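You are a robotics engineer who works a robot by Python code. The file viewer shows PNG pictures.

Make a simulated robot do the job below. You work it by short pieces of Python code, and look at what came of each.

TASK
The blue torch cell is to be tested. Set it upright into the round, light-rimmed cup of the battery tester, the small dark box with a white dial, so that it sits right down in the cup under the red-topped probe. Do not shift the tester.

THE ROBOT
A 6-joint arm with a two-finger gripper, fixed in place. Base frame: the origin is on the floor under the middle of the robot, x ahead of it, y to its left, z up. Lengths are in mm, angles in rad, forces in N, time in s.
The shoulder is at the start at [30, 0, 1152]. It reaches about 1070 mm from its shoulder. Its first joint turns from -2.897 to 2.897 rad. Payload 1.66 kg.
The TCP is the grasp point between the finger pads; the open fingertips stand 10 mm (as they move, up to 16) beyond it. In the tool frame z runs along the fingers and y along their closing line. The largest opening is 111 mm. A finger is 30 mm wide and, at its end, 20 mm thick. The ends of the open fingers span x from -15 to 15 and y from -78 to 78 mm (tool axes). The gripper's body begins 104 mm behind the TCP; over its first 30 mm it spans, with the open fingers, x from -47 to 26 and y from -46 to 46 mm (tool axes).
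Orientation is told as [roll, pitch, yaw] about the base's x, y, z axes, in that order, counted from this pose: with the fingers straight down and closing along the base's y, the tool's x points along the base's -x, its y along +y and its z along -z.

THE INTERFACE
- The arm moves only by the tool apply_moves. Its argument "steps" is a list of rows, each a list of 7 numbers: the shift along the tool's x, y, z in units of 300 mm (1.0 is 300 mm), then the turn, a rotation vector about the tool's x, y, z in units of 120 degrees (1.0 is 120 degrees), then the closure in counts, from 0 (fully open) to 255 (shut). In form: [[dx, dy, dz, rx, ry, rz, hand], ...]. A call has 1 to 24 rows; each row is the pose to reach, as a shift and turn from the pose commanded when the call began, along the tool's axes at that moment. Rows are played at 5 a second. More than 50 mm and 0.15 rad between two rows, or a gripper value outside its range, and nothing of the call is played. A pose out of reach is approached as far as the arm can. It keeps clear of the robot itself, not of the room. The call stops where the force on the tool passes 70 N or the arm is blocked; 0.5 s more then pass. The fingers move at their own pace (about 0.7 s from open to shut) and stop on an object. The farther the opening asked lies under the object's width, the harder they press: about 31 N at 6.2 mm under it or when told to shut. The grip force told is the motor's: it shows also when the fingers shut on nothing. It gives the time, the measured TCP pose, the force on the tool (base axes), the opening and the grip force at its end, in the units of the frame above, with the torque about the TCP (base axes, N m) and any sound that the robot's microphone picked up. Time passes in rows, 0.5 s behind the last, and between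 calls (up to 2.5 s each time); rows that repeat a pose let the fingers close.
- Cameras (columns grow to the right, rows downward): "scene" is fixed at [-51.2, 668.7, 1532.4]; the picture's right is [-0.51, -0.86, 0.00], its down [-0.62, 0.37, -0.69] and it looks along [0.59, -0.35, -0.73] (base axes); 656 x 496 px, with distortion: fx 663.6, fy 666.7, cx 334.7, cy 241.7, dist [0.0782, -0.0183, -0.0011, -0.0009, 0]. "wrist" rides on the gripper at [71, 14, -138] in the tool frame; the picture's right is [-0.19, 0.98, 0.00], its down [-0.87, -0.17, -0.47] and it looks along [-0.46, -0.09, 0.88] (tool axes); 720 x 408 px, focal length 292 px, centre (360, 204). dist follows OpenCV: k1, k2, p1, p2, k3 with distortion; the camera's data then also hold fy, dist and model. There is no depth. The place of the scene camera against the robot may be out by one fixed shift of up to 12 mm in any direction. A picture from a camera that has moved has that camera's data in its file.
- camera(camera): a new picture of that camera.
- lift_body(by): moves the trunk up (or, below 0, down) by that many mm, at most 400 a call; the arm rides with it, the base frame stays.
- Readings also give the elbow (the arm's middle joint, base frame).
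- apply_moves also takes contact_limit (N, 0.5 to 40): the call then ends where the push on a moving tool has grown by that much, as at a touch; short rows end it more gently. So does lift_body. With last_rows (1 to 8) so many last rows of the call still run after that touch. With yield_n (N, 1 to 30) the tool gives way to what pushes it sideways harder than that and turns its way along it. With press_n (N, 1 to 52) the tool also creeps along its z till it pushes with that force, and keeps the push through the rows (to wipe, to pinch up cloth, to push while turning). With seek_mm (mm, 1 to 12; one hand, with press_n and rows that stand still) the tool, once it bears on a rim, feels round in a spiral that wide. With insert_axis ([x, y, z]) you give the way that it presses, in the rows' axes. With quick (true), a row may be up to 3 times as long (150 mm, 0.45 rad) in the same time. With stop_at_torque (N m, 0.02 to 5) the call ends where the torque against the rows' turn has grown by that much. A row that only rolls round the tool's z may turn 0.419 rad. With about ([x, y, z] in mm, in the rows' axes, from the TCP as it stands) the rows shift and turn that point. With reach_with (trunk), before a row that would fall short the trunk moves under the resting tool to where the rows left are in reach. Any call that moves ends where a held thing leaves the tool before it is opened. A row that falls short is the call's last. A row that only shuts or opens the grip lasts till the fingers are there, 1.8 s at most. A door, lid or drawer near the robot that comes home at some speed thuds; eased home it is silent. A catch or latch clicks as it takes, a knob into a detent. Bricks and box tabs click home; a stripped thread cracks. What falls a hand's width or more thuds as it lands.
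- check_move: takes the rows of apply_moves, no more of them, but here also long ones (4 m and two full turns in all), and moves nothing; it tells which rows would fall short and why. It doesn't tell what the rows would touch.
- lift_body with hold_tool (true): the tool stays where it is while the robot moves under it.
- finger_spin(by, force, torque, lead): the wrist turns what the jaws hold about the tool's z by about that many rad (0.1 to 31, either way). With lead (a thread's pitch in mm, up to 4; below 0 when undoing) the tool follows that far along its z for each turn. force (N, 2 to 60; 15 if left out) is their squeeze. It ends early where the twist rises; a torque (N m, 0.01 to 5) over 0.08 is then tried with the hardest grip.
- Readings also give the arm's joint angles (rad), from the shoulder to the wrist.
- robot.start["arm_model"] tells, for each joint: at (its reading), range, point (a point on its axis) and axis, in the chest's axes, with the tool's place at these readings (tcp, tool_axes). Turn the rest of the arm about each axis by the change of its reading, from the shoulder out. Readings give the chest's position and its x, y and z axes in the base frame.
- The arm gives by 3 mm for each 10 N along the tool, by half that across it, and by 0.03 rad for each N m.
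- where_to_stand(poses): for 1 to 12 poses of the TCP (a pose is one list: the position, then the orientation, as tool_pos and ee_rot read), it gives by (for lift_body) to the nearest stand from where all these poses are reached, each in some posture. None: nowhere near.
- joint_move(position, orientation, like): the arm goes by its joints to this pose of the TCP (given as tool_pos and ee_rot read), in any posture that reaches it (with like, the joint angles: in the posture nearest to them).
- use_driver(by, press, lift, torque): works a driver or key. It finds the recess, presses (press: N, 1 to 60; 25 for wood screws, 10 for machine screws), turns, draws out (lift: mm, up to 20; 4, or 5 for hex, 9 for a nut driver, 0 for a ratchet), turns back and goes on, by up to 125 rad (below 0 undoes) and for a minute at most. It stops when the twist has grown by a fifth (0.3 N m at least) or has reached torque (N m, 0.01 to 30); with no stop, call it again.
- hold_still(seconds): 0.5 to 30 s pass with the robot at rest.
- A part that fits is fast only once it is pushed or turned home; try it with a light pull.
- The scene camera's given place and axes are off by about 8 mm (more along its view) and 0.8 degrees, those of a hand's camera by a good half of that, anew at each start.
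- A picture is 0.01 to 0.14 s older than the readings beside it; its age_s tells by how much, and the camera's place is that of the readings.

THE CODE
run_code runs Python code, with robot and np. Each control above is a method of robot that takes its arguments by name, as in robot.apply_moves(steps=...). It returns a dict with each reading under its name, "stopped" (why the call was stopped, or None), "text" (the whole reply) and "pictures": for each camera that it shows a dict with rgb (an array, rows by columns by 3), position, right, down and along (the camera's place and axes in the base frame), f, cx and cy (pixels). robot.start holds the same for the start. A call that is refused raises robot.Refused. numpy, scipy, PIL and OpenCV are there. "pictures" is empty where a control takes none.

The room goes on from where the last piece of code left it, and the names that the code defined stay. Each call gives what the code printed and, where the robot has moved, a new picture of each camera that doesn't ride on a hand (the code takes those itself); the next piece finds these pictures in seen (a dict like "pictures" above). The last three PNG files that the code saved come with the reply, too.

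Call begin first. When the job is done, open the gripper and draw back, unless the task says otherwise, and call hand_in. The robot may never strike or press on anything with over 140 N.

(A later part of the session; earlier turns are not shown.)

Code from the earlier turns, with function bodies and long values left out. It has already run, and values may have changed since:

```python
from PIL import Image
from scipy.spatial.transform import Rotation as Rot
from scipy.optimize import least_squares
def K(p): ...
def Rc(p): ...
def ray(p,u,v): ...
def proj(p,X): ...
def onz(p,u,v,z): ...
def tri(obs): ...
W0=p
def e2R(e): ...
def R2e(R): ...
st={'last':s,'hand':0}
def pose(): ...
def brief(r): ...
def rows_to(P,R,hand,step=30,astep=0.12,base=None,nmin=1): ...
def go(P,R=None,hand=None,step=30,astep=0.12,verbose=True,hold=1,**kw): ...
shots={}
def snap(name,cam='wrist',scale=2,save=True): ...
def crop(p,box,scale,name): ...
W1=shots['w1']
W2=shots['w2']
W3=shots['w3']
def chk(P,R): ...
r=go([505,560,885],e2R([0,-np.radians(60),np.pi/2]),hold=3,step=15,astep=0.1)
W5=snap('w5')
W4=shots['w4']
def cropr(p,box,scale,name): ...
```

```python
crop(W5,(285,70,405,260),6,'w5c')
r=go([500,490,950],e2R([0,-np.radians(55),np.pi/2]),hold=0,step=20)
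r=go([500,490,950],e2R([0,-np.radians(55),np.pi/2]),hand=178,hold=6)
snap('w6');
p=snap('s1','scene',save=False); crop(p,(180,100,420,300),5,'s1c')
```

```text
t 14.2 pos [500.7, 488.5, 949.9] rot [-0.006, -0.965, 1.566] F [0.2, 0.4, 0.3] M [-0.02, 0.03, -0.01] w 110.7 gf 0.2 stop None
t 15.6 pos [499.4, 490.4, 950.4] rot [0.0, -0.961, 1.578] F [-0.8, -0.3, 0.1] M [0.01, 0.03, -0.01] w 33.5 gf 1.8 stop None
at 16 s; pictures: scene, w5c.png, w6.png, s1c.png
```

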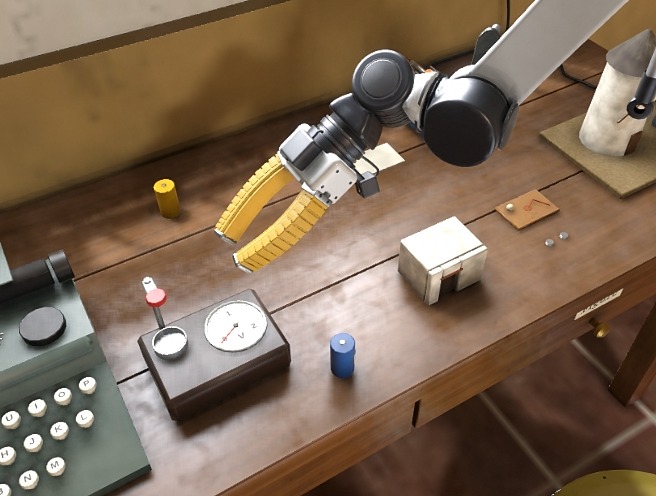

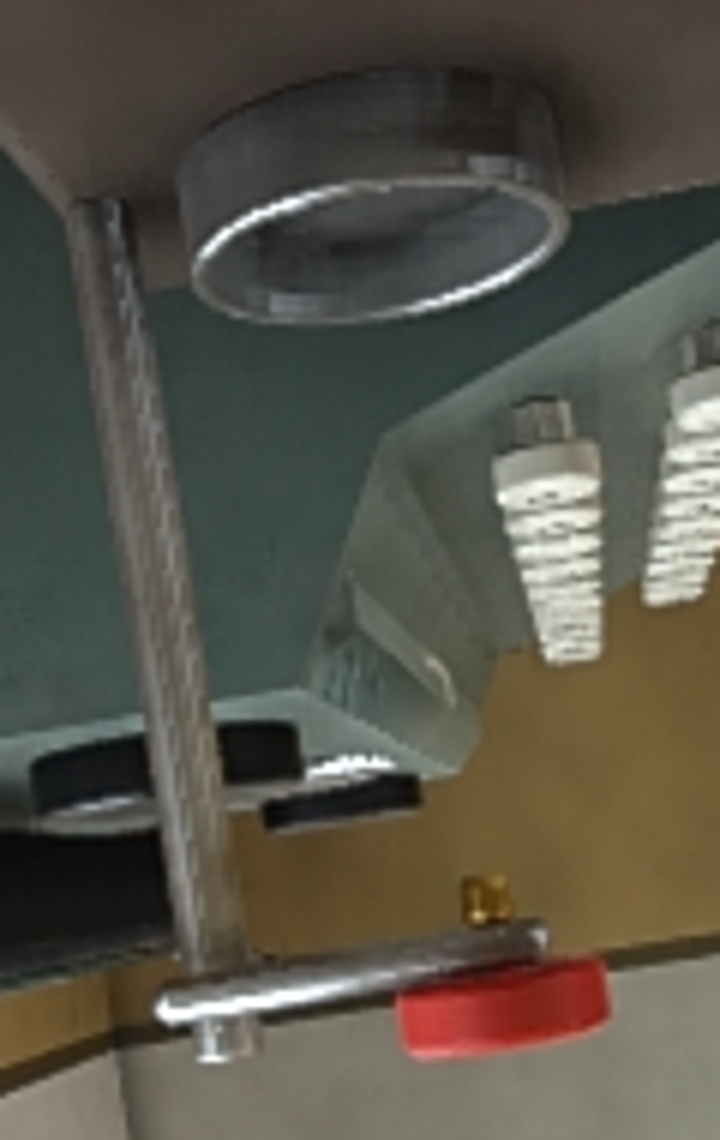

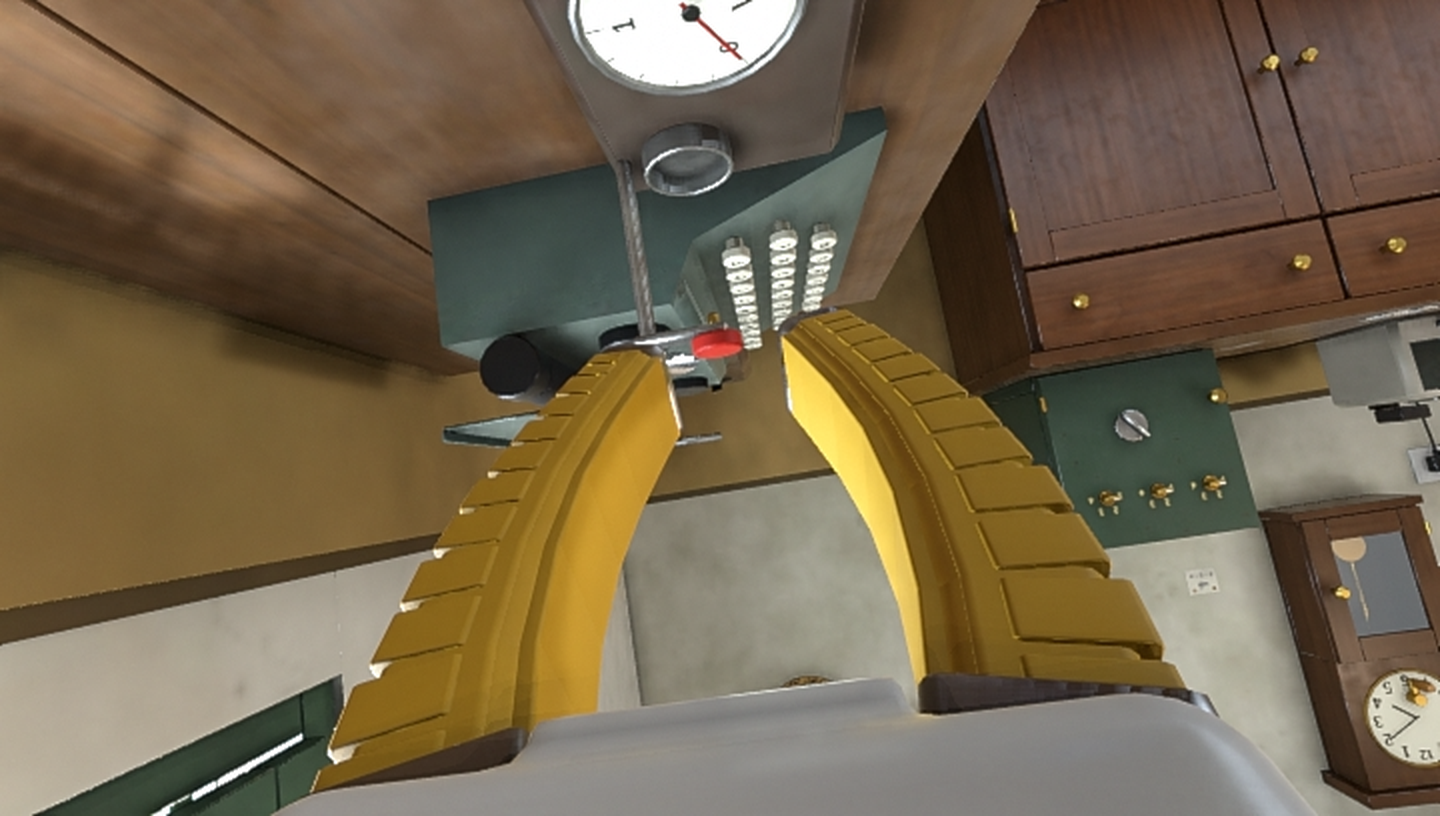

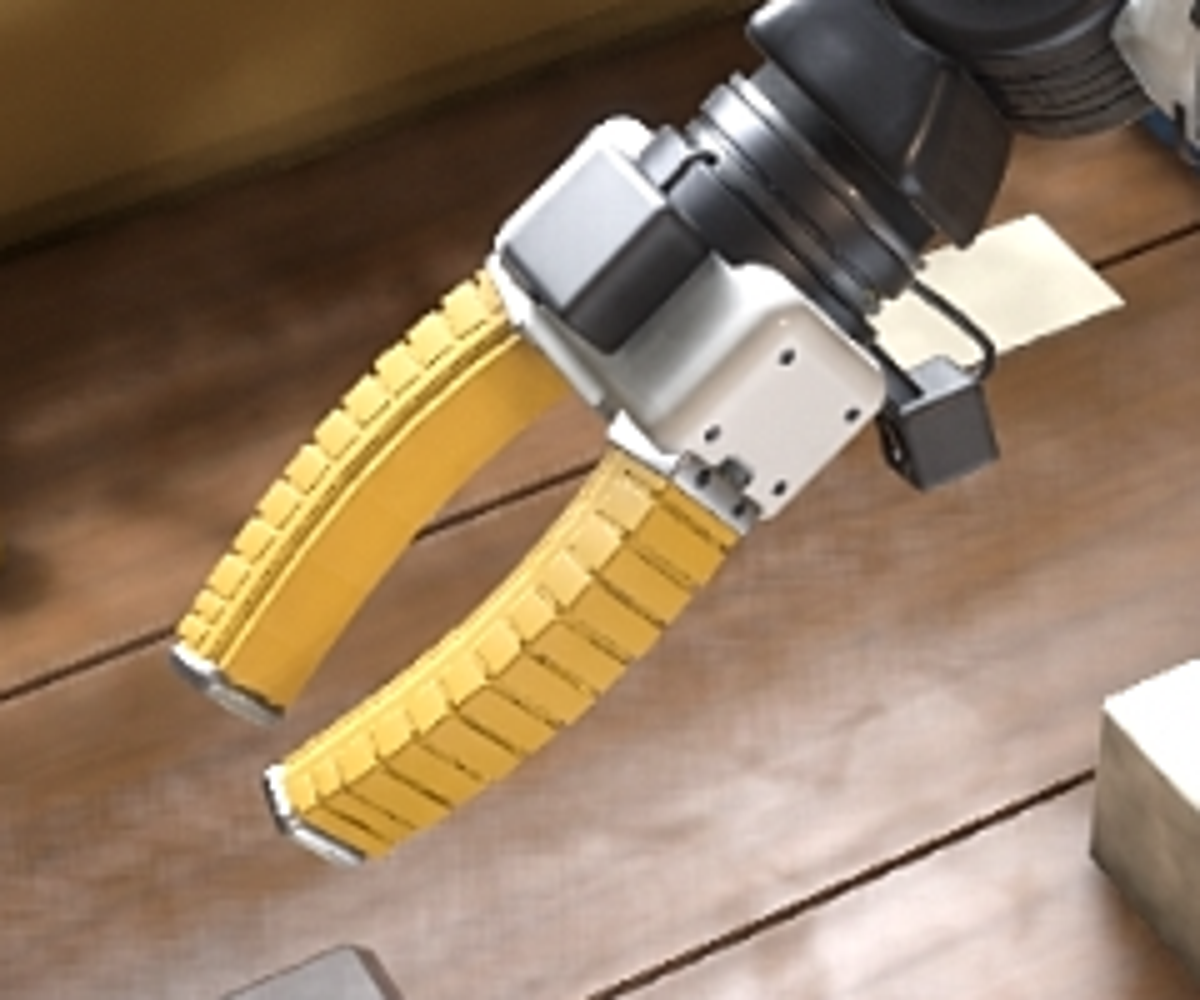

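```python
W6=shots['w6']
def camtool(p):
    P,R=p['tool']; return R.T@(p['position']-P), Rc(p)@R
for k in ['w0','w1','w2','w3','w4','w5','w6']:
    c,M=camtool(shots[k]); print(k,c,M[2].round(4).tolist(), M[0].round(4).tolist())
def ontoolx(p,u,v,x):
    P,R=p['tool']; o=R.T@(p['position']-P); d=R.T@ray(p,u,v); return o+d*(x-o[0])/d[0]
for nm,pts,x in [('Lfar',[(680,432),(650,490),(625,550),(606,620),(597,710)],-15),('Rfar',[(791,410),(835,470),(870,525),(897,590),(918,680)],-15),('Lnear',[(665,362),(632,395),(590,480),(550,580)],15),('Rnear',[(783,337),(830,385),(880,470)],15)]:
    print(nm,[ontoolx(W6,u/2,v/2,x).round(1).tolist() for u,v in pts])
print('chair',onz(W0,335,136,435),onz(W0,460,82,435),onz(W3,620,100,435),onz(W3,467,163,435))
for z in (600,700,800,900): print(z,onz(W3,719,112,z))
print('edge',onz(W3,455,5,756),onz(W3,460,330,756),onz(W1,5,134,756),onz(W1,600,7,756))
print('house',onz(W2,20,135,815),onz(W2,62,194,815),onz(W2,135,181,815),onz(W2,164,162,756),onz(W2,137,108,756))
print('typew',onz(W1,448,95,775),onz(W1,455,258,756),onz(W4,216,116,756),onz(W4,449,66,756))
print('house tri',tri([(W1,87,199),(W2,19,135)]),tri([(W1,117,242),(W2,62,194)]),tri([(W1,176,232),(W2,135,181)]))
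```

```text
w0 [  71.69   13.37 -140.8 ] [-0.4629, -0.0903, 0.8818] [-0.1902, 0.9817, 0.0007]
w1 [  71.36   15.67 -140.06] [-0.4648, -0.0894, 0.8809] [-0.1902, 0.9817, -0.0007]
w2 [  71.99   13.17 -139.8 ] [-0.4645, -0.0882, 0.8812] [-0.1908, 0.9816, -0.0023]
w3 [  71.89   15.84 -140.4 ] [-0.461, -0.0913, 0.8827] [-0.1932, 0.9812, 0.0006]
w4 [  70.19   15.1  -138.59] [-0.4645, -0.0909, 0.8809] [-0.1907, 0.9816, 0.0007]
w5 [  68.67   13.99 -138.99] [-0.4627, -0.0934, 0.8816] [-0.1904, 0.9817, 0.0041]
w6 [  68.78   13.7  -138.96] [-0.4629, -0.0894, 0.8819] [-0.1905, 0.9817, -0.0004]
Lfar [[-15.0, -14.5, 9.9], [-15.0, -20.7, -17.3], [-15.0, -24.1, -39.0], [-15.0, -25.1, -58.6], [-15.0, -23.2, -77.6]]
Rfar [[-15.0, 18.8, 11.8], [-15.0, 25.9, -21.4], [-15.0, 29.5, -42.8], [-15.0, 30.2, -61.2], [-15.0, 28.6, -79.4]]
Lnear [[15.0, -10.4, -7.7], [15.0, -16.6, -23.3], [15.0, -19.9, -55.0], [15.0, -20.8, -78.7]]
Rnear [[15.0, 19.0, -5.3], [15.0, 25.6, -34.8], [15.0, 28.1, -65.3]]
chair [284.05 358.9  435.  ] [206.68 714.55 435.  ] [-142.09  628.39  435.  ] [206.29 717.85 435.  ]
600 [-188.95  632.37  600.  ]
700 [-75.94 591.08 700.  ]
800 [ 37.07 549.8  800.  ]
900 [150.08 508.51 900.  ]
edge [314.41 389.13 756.  ] [324.34 925.64 756.  ] [319.42  19.8  756.  ] [320.83 880.92 756.  ]
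house [420.25 139.99 815.  ] [499.45 137.04 815.  ] [500.75 241.53 815.  ] [497.28 246.18 756.  ] [420.36 248.94 756.  ]
typew [387.12 681.88 775.  ] [690.49 685.32 756.  ] [689.1  690.52 756.  ] [382.21 692.73 756.  ]
house tri (array([419.3 , 162.23, 834.62]), [array([ 0.1, -0. ]), array([-0.1,  0. ])]) (array([494.11, 161.07, 834.76]), [array([-0.1,  0.1]), array([ 0.1, -0.1])]) (array([497.16, 253.37, 828.63]), [array([ 0.2, -0.1]), array([-0.3,  0.1])])
at 16 s; pictures: none, as the robot has not moved
```

```python
def WR(theta,phi): return e2R([0,np.radians(theta),np.pi+np.radians(phi)])
print(WR(80,-25))
r=go([450,490,1020],e2R([0,0,np.pi/2]),hand=0,hold=0)
r=go([440,500,1020],e2R([0,0,3*np.pi/4]),hold=0,verbose=False)
r=go([430,520,1000],WR(0,0),hold=3); print(r['joint angles'])
snap('w7')
poses=[[391,412,797]+list(R2e(WR(80,-25))),[350,431,804]+list(R2e(WR(80,-25))),[391,412,870]+list(R2e(WR(80,-25))),[508,605,846]+list(R2e(WR(80,0))),[430,605,870]+list(R2e(WR(80,0)))]
print(robot.where_to_stand(poses=[[float(x) for x in q] for q in poses])['text'])
```

```text
[[ 0.16 -0.42  0.89]
 [-0.07 -0.91 -0.42]
 [ 0.98  0.   -0.17]]
t 17.9 pos [449.3, 489.3, 1021.0] rot [0.004, 0.0, 1.573] F [0.5, 0.4, 0.3] M [0.02, -0.01, 0.02] w 110.9 gf 0.1 stop None
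t 21.7 pos [428.6, 520.3, 999.2] rot [0.0, 0.001, 3.132] F [-0.1, -0.8, 0.1] M [0.0, -0.02, 0.02] w 110.9 gf 0.4 stop None
[-0.918, 0.757, 0.0, 2.101, -0.002, 1.569, -2.215]
by: -100.0
at 22 s; pictures: scene, w7.png
```

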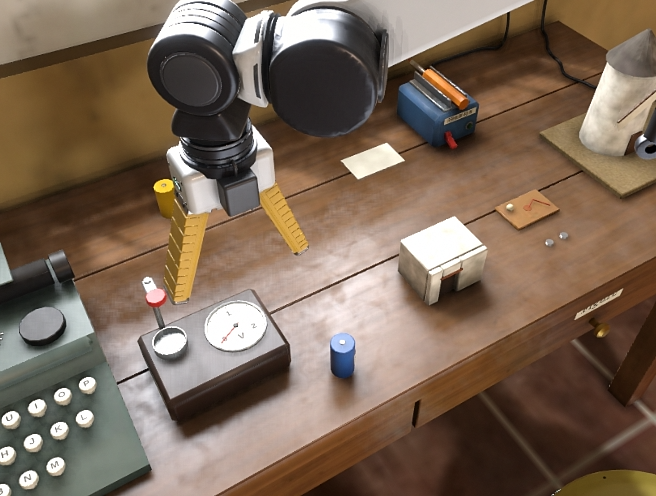

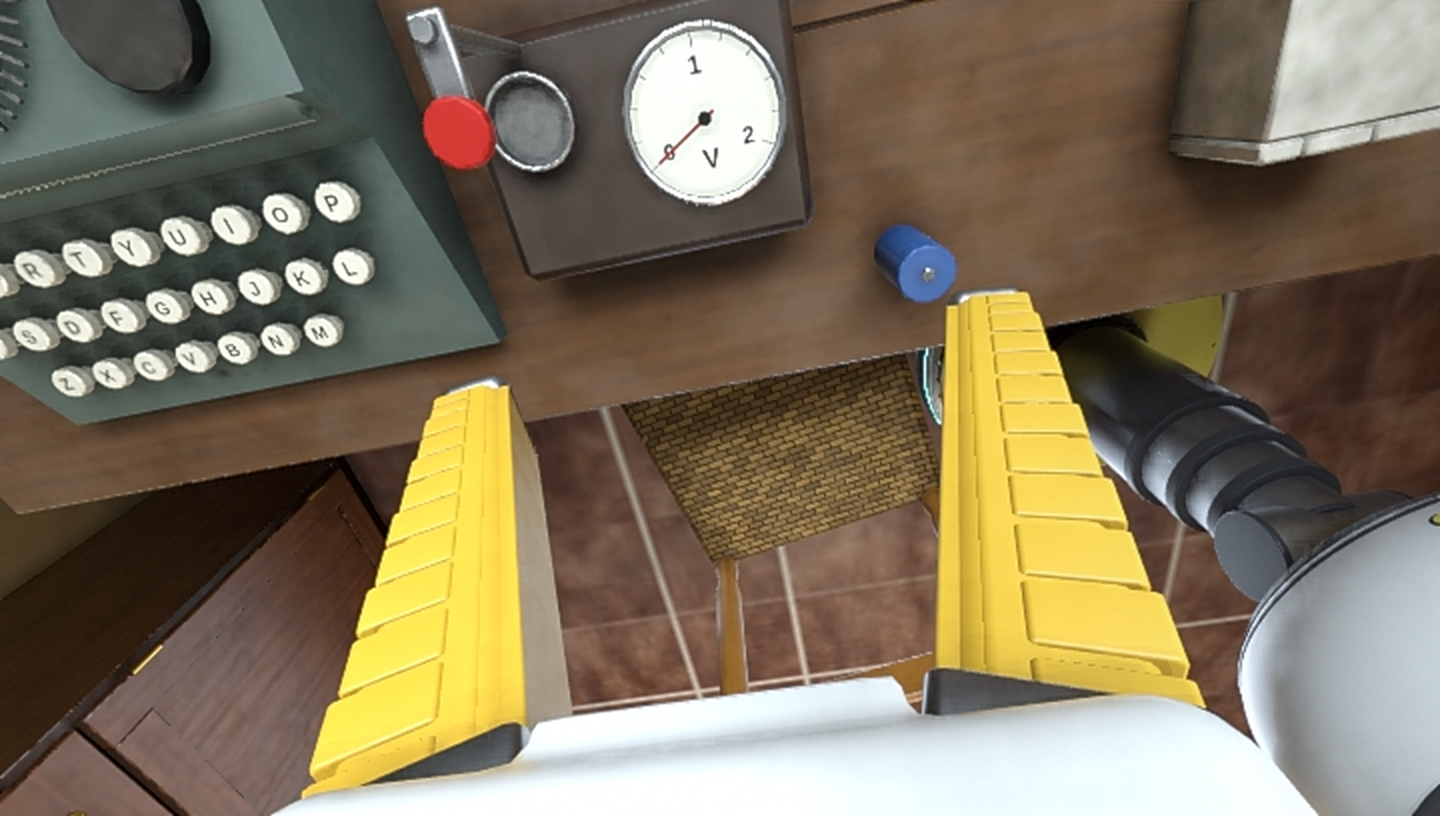

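```python
r=robot.lift_body(by=-125,hold_tool=True); st['last']=r; print(r['text'])
chk([440,590,960],WR(50,0))
```

```text
time_s: 24.2
tool_pos: [430.1, 520.8, 1000.6]
ee_rot: [0.0, 0.001, 3.13]
ft_force: [-0.5, -0.2, -0.3]
moment: [-0.01, 0.01, 0.01]
width: 110.4
grasp_force: 0.1
joint angles: [-0.918, 0.627, 0.0, 1.805, -0.002, 1.569, -2.215]
elbow: [161.4, 173.4, 1332.3]
trunk travel left (down, up): [-25.0, 565.0]
chest position: [-0.3, 0.1, 1026.6]
chest axes: [[1.0, 0.0, 0.0], [0.0, 1.0, -0.0001], [0.0, 0.0001, 1.0]]
every row is in reach
at 24 s; pictures: scene
```

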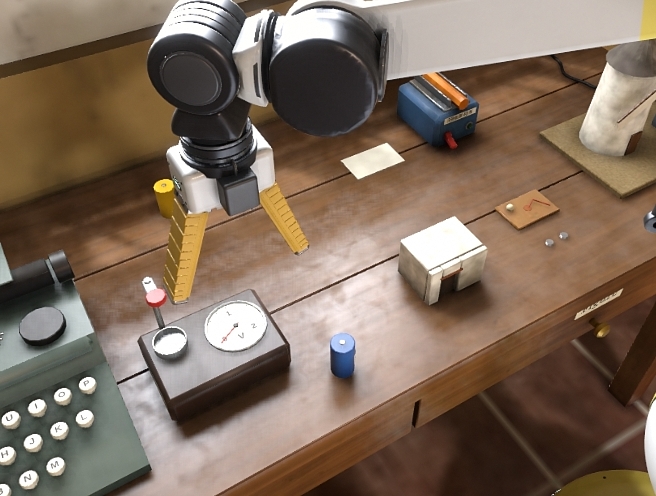

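```python
r=go([440,590,960],WR(50,0),hold=4,astep=0.1); snap('w8')
r=go([430,600,890],WR(80,0),hold=4,astep=0.1,step=20); print(r['joint angles']); snap('w9');
```

```text
t 26.9 pos [437.1, 589.3, 958.8] rot [-0.004, 0.872, -3.134] F [0.7, -0.2, -0.2] M [0.0, 0.04, 0.01] w 110.4 gf 0.0 stop None
t 29.0 pos [433.1, 602.4, 891.7] rot [0.009, 1.395, -3.136] F [0.8, 1.3, 0.4] M [0.0, 0.0, 0.03] w 110.4 gf 0.0 stop None
[-1.318, 1.04, 0.0, 2.527, -1.389, 1.323, -1.616]
at 29 s; pictures: scene, w8.png, w9.png
```

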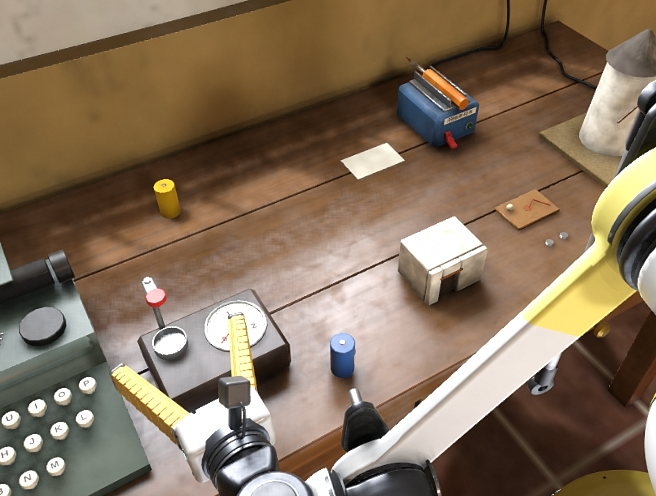

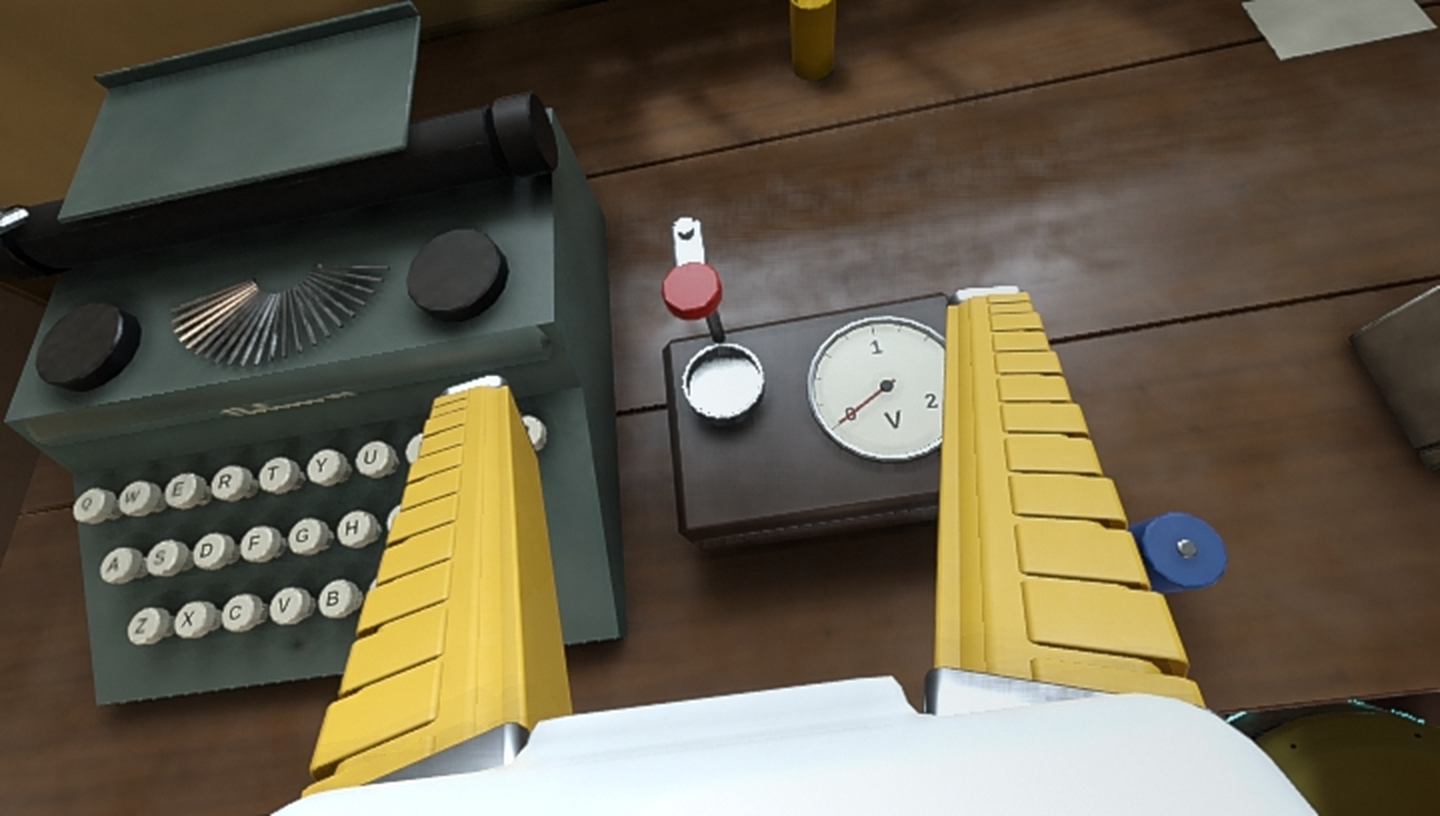

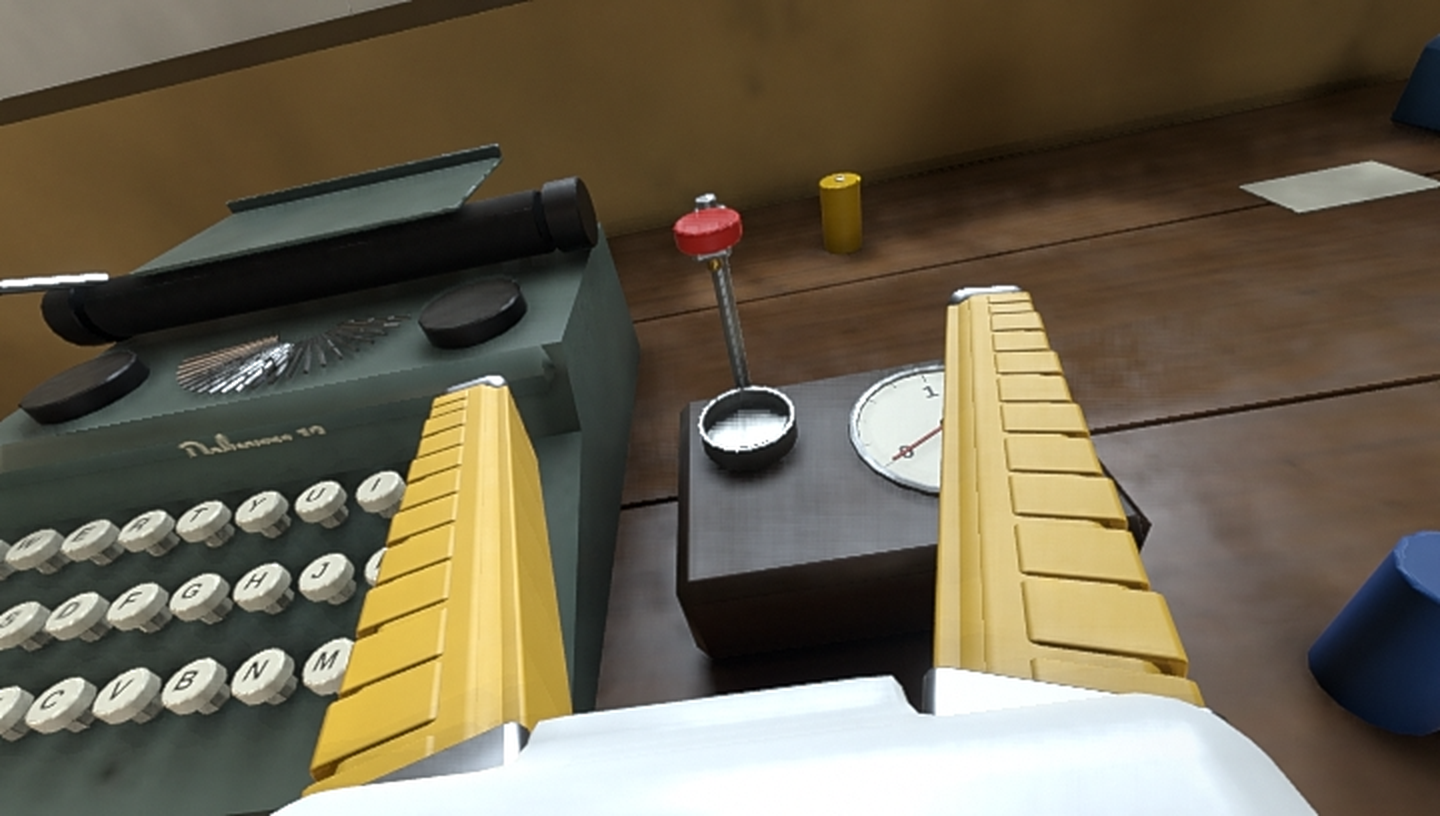

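```python
for k in ['w7','w8','w9']:
    c,M=camtool(shots[k]); print(k,c,M[2].round(4).tolist(), M[0].round(4).tolist())
st['cmd']=pose()
log=[]
def gc(P,R=None,hand=None,step=20,astep=0.08,verbose=True,hold=2,**kw):
    if R is None: R=st['cmd'][1]
    if hand is None: hand=st['hand']
    st['hand']=hand
    for it in range(8):
        rows=rows_to(P,R,hand,step,astep,base=st['cmd'])
        last=len(rows)<=24-hold
        rows=rows[:24-hold]
        if last: rows+= [rows[-1]]*hold
        r=robot.apply_moves(steps=[[float(x) for x in q[:6]]+[int(q[6])] for q in rows],**kw)
        st['last']=r
        P0,Rr=st['cmd']; q=np.array(rows[-1][:6])
        st['cmd']=(P0+Rr@q[:3]*300, Rr@Rot.from_rotvec(q[3:]*np.radians(120)).as_matrix())
        if r['stopped']:
            st['cmd']=pose(); print('STOPPED',r['stopped']); break
        if last: break
    Pm,Rm=pose(); dP=Pm-st['cmd'][0]; dR=Rot.from_matrix(Rm@st['cmd'][1].T).as_rotvec()
    log.append((st['cmd'],(Pm,Rm),r['joint angles']))
    if verbose: brief(r); print('   meas-cmd',dP,(dR*1000).round(1))
    return r
def snapc(name,save=True):
    p=snap(name,save=save); p['cmd']=st['cmd']; p['q']=st['last']['joint angles']
    P,R=st['cmd']; print('   cam in cmd frame',R.T@(p['position']-P),(Rc(p)@R)[2].round(4).tolist(),(Rc(p)@R)[0].round(4).tolist())
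    return p
shots['w9']['cmd']=st['cmd']
gc([430,603,870],WR(80,0),hand=115,hold=5); snapc('w10',False)
gc([465,603,860],hold=4); snapc('w11',False)
gc([495,603,855],hold=4,step=10); snapc('w12')
print(st['last']['text'])
```

```text
w7 [  72.18   13.71 -140.63] [-0.4617, -0.0873, 0.8827] [-0.1871, 0.9823, -0.0007]
w8 [  72.71   14.   -137.84] [-0.4622, -0.0883, 0.8823] [-0.1893, 0.9819, -0.0009]
w9 [  71.25   14.26 -140.79] [-0.4606, -0.0911, 0.8829] [-0.1901, 0.9818, 0.0021]
t 30.5 pos [428.5, 601.7, 869.4] rot [-0.027, 1.401, 3.112] F [0.1, -0.6, 0.3] M [0.0, 0.04, -0.01] w 61.2 gf 1.7 stop None
   meas-cmd [-1.5 -1.3 -0.6] [ 4.6 -4.8 -3. ]
   cam in cmd frame [  71.49   15.4  -141.06] [-0.4581, -0.093, 0.884] [-0.1945, 0.9809, 0.0024]
t 31.8 pos [462.1, 601.1, 857.4] rot [-0.029, 1.401, 3.112] F [0.4, -0.1, -0.1] M [0.0, 0.03, 0.02] w 61.2 gf 1.2 stop None
   meas-cmd [-2.9 -1.9 -2.6] [ 4.9 -4.8 -1. ]
   cam in cmd frame [  70.33   15.   -141.87] [-0.4576, -0.0908, 0.8845] [-0.1947, 0.9809, 0.0]
t 33.5 pos [493.1, 602.5, 854.6] rot [-0.029, 1.401, 3.112] F [-0.2, -0.5, 0.5] M [-0.04, 0.05, 0.0] w 61.2 gf 1.1 stop None
   meas-cmd [-1.9 -0.5 -0.4] [ 4.9 -4.8 -1. ]
   cam in cmd frame [  69.56   16.1  -142.24] [-0.4576, -0.0929, 0.8843] [-0.1954, 0.9807, 0.0019]
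time_s: 33.5
tool_pos: [493.1, 602.5, 854.6]
ee_rot: [-0.029, 1.401, 3.112]
ft_force: [-0.2, -0.5, 0.5]
mean force: [0.43, 0.0, -0.05]
moment: [-0.04, 0.05, 0.0]
width: 61.2
grasp_force: 1.1
joint angles: [-1.225, 1.152, 0.0, 2.536, -1.391, 1.23, -1.627]
elbow: [149.3, 321.8, 1182.0]
joints allow a turn about the tool's z of: [4.538, -1.222]
trunk travel left (down, up): [-25.0, 565.0]
chest position: [-0.3, -0.0, 1026.6]
chest axes: [[1.0, 0.0, 0.0], [0.0, 1.0, 0.0], [0.0, 0.0, 1.0]]
at 34 s; pictures: scene, w12.png
```

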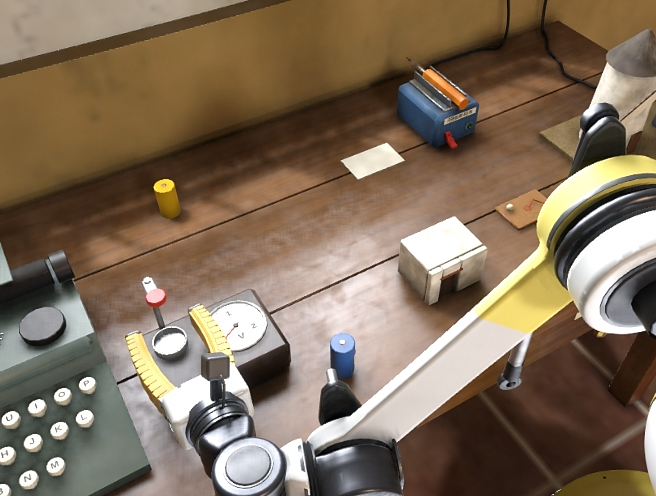

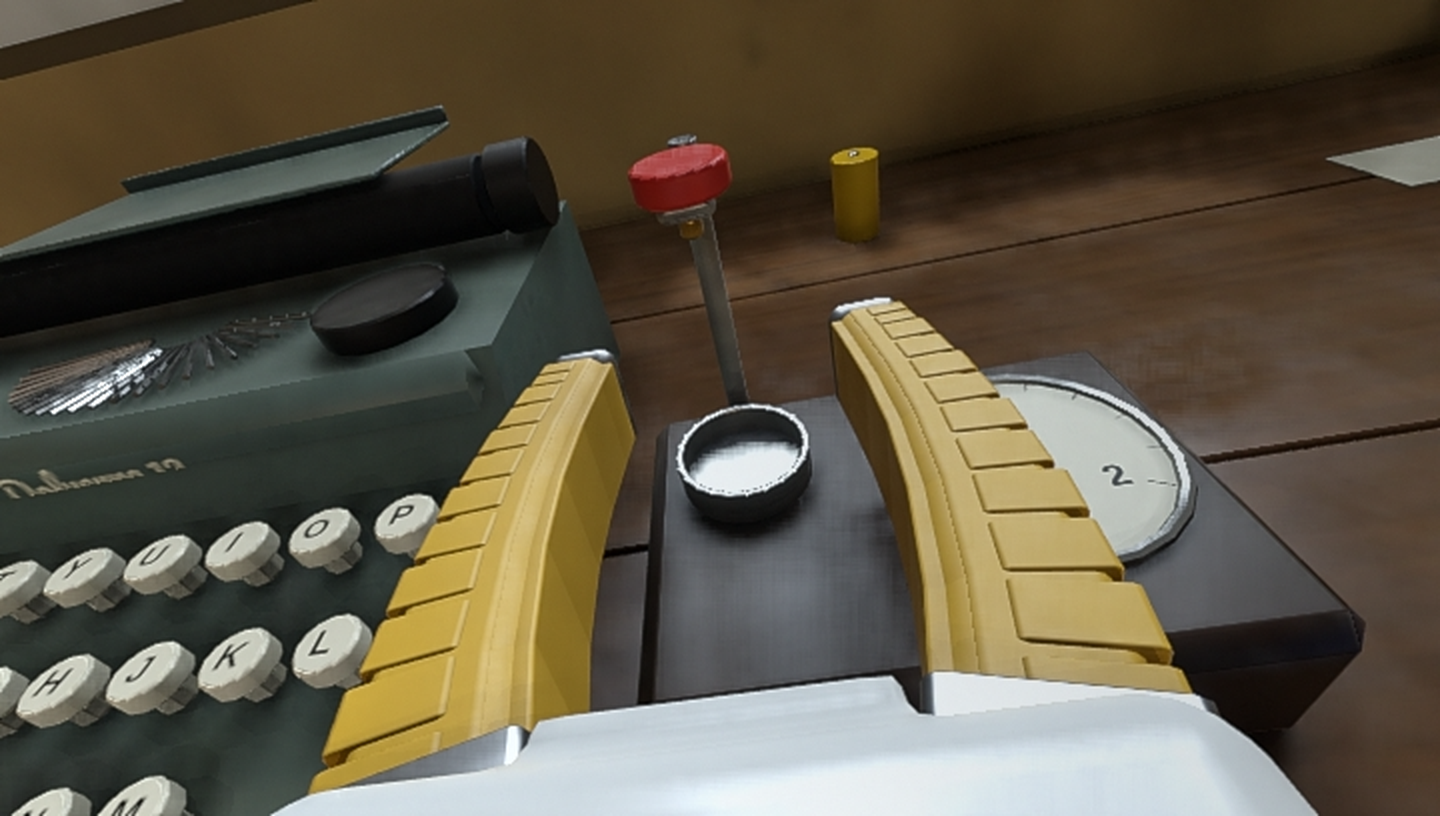

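```python
gc([440,600,890],hold=0,verbose=False)
gc([390,500,890],WR(80,-15),hold=0,verbose=False)
r=gc([360,425,860],WR(80,-25),hold=4); print(r['joint angles']); snapc('w13');
```

```text
t 38.2 pos [358.4, 423.5, 860.4] rot [-0.03, 1.397, 2.679] F [-0.1, 1.1, -0.4] M [0.0, 0.0, 0.0] w 61.2 gf 1.1 stop None
   meas-cmd [-1.6 -1.5  0.4] [ 4.4 -2.9  3.3]
[-1.374, 1.012, 0.0, 2.784, -1.391, 1.805, -1.524]
   cam in cmd frame [  71.36   15.57 -140.67] [-0.4642, -0.0937, 0.8808] [-0.1934, 0.9811, 0.0024]
at 38 s; pictures: scene, w13.png
```

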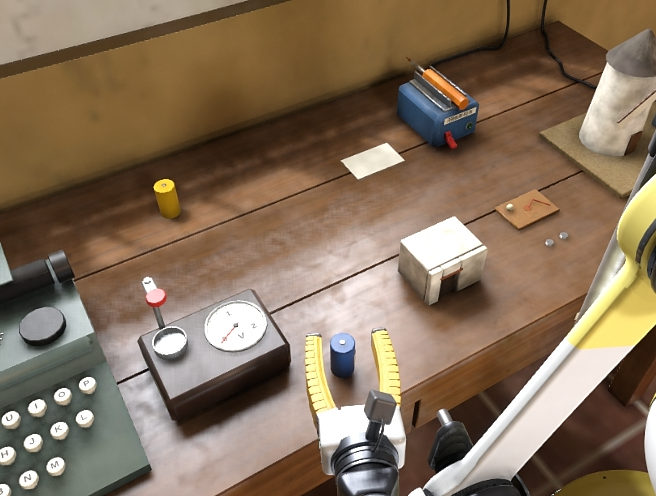

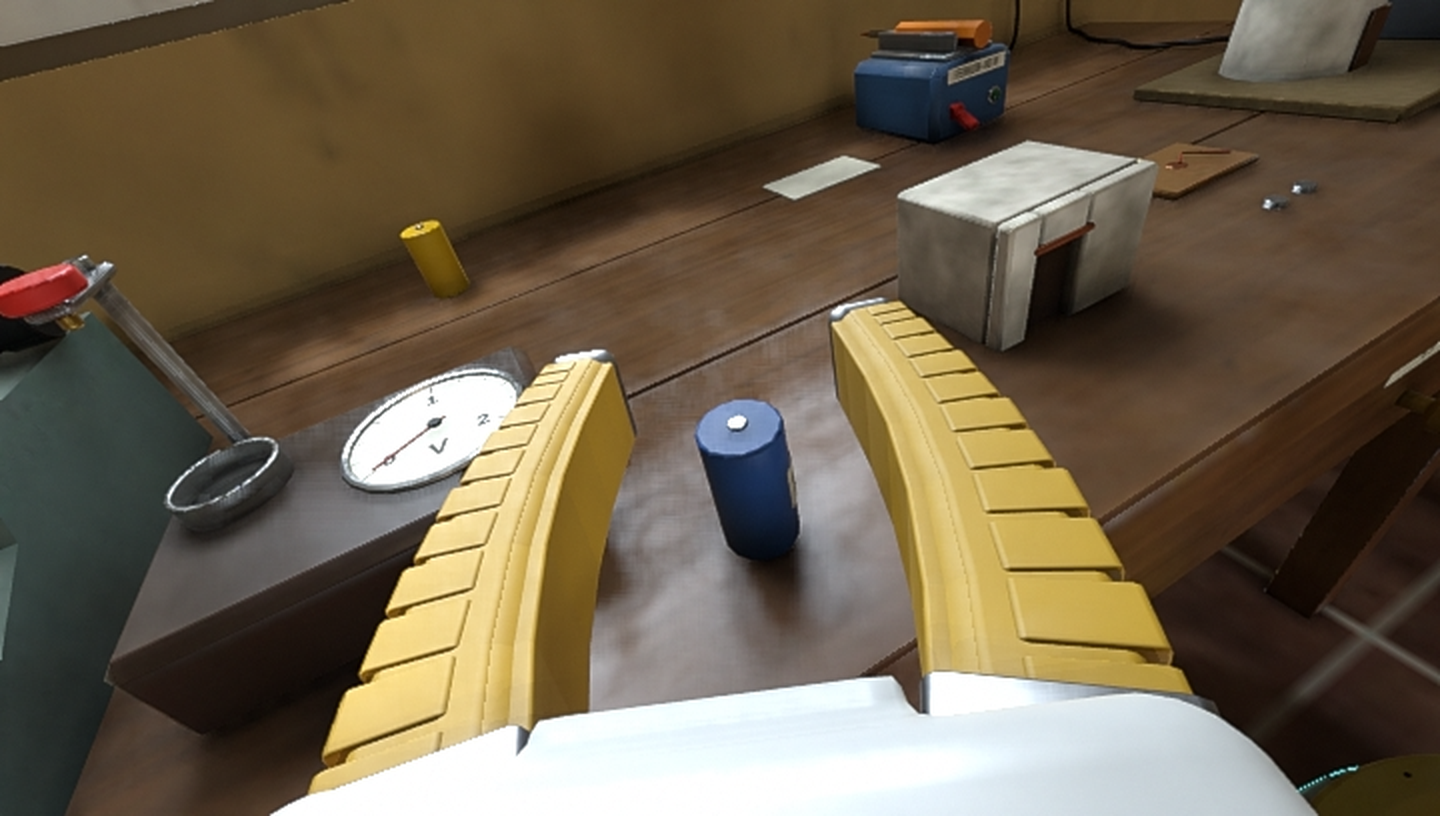

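```python
pts2x={
'w0':dict(nub=(720,484),hub=(842.5,543.5)),
'w1':dict(nub=(509,288),hub=(696,389.5),cup=(814.5,392),yel=(745,671),red=(836,461)),
'w2':dict(nub=(451,120.5),hub=(689,266),cup=(834.5,266.5),yel=(748,628),red=(870.5,318)),
'w3':dict(nub=(793,83),hub=(644.5,318.5),cup=(653.3,449.5),yel=(158,388),red=(636.5,544)),
'w4':dict(hub=(697.5,54),cup=(696.5,206.5)),
'w5':dict(hub=(709,20),cup=(696.5,223.5)),
'w6':dict(hub=(690.5,13),cup=(688,171)),
'w7':dict(nub=(927.5,274),hub=(704.5,118.5),cup=(528.5,121),red=(457,132)),
'w8':dict(nub=(1186,547),hub=(886.5,385.5),cup=(723,381),red=(691,288)),
'w9':dict(cup=(747,419),yel=(840,178)),
'w12':dict(cup=(743,451),yel=(854,153)),
'w13':dict(nub=(737,422),hub=(434,422),yel=(420,227),cup=(222,476)),
}
names=['nub','hub','cup','yel','red']
X0=dict(nub=[391,412,817],hub=[493,518,808],cup=[508,605,815],yel=[804,503,813],red=[508,605,906])
views=list(pts2x)
def corr(p,m,d=np.zeros(6)):
    # m: mount error (3 mm in cam axes,3 mrad in cam axes); d: per view (base axes)
    M=Rc(p); q=dict(p)
    q['position']=p['position']+M.T@m[:3]+d[:3]
    Mt=Rot.from_rotvec(d[3:]/1000).as_matrix()@M.T@Rot.from_rotvec(m[3:]/1000).as_matrix()
    q['right'],q['down'],q['along']=Mt.T
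    return q
def res(x):
    m=x[:6]; X=x[6:21].reshape(5,3); D=x[21:].reshape(-1,6); out=[m[:3]/3,m[3:]/5,(D[:,:3]/0.8).ravel(),(D[:,3:]/2).ravel()]
    for i,v in enumerate(views):
        q=corr(shots[v],m,D[i])
        for n,uv in pts2x[v].items():
            out.append((proj(q,X[names.index(n)])[0]-np.array(uv)/2)/0.4)
    return np.concatenate(out)
x0=np.r_[np.zeros(6),np.ravel([X0[n] for n in names]),np.zeros(6*len(views))]
sol=least_squares(res,x0)
print('mount',sol.x[:6]); 
cov=np.linalg.inv(sol.jac.T@sol.jac); sd=np.sqrt(np.diag(cov)); print(sd[:6])
for i,n in enumerate(names): print(n,sol.x[6+3*i:9+3*i],sd[6+3*i:9+3*i])
print(sol.x[21:].reshape(-1,6)); print(sol.cost*2,len(sol.fun)-len(sol.x))
mount=sol.x[:6]; Dv={v:sol.x[21:].reshape(-1,6)[i] for i,v in enumerate(views)}
```

```text
mount [-3.84  1.2  -1.62 -0.1   5.45  2.15]
[0.47 0.55 0.87 1.6  1.25 2.22]
nub [392.2  411.95 821.81] [0.59 0.58 0.68]
hub [492.68 517.31 813.76] [0.45 0.42 0.6 ]
cup [507.67 602.62 821.82] [0.48 0.48 0.58]
yel [797.63 501.91 821.03] [1.86 0.75 1.06]
red [507.47 602.23 912.6 ] [0.52 0.49 0.75]
[[ 0.29  0.4   0.11  1.04 -0.99  0.8 ]
 [-0.07 -0.53  0.11 -1.79  0.49  0.13]
 [ 0.29 -0.11  0.8  -0.31 -0.29  0.28]
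 [ 0.38  0.56 -0.16  1.08 -1.62  1.37]
 [-0.01  0.32 -0.01 -0.28  0.09  0.09]
 [-0.39 -0.37 -1.07 -1.58  0.33 -0.05]
 [-0.24 -0.3  -0.53 -1.09  0.24  0.71]
 [-0.75  0.21  0.03  0.46  1.18  0.85]
 [-0.68  0.16  0.79  0.25  0.7  -1.34]
 [ 0.16 -0.22 -0.14  0.13  1.06 -0.56]
 [ 0.45  0.17  0.46  0.42 -0.04 -1.29]
 [ 0.57 -0.27 -0.39  0.38 -1.98 -0.7 ]]
41.78367881339365 63
at 38 s; pictures: none, as the robot has not moved
```

```python
from PIL import ImageDraw
C={v:corr(shots[v],mount,Dv[v]) for v in views}
def circ(c,r,n=48):
    a=np.linspace(0,2*np.pi,n+1); return np.c_[c[0]+r*np.cos(a),c[1]+r*np.sin(a),np.full(n+1,c[2])]
def over(p,curves,cen,half,scale):
    u,v=proj(p,cen)[0]; box=(int(u-half[0]),int(v-half[1]),int(u-half[0])+2*half[0],int(v-half[1])+2*half[1])
    im=Image.fromarray(p['rgb']).crop(box); im=im.resize((im.width*scale,im.height*scale),Image.BICUBIC); d=ImageDraw.Draw(im)
    for cv_,col in curves:
        uv=(proj(p,cv_)-box[:2])*scale
        for a in uv: d.ellipse([a[0]-1.2,a[1]-1.2,a[0]+1.2,a[1]+1.2],fill=col)
    return im
def sheet(ims,name,cols):
    w=max(i.width for i in ims);h=max(i.height for i in ims); S=Image.new('RGB',(w*cols,h*((len(ims)+cols-1)//cols)))
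    for k,i in enumerate(ims): S.paste(i,((k%cols)*w,(k//cols)*h))
    S.save(name+'.png')
cup=np.array([507.67,602.62,821.8]); nub=np.array([392.2,411.95,821.8])
cv=[(circ(cup,18.5),'red'),(circ(cup,21),'lime'),(circ(cup-[0,0,12],21),'yellow'),(circ(cup-[0,0,10],18.5),'cyan')]
sheet([over(C[v],cv,cup-[0,0,4],(40,34),7) for v in ['w3','w4','w5','w7','w12','w13']],'cupfit',3)
cv=[(circ(nub-[0,0,1.5],16.5),'red'),(circ(nub-[0,0,61.5],16.5),'lime')]
sheet([over(C[v],cv,nub-[0,0,25],(40,48),6) for v in ['w0','w1','w2','w3','w7','w13']],'cellfit',3)
red=np.array([507.47,602.23,912.6])
cv=[(circ(red,12),'cyan'),(circ(red-[0,0,7],12),'lime'),(circ(red-[0,0,19],2.5,12),'white')]
sheet([over(C[v],cv,red-[0,0,8],(40,34),7) for v in ['w4','w5','w6','w9','w12','w13']],'pinfit',3)
```

```text
at 38 s; pictures: cupfit.png, cellfit.png, pinfit.png
```

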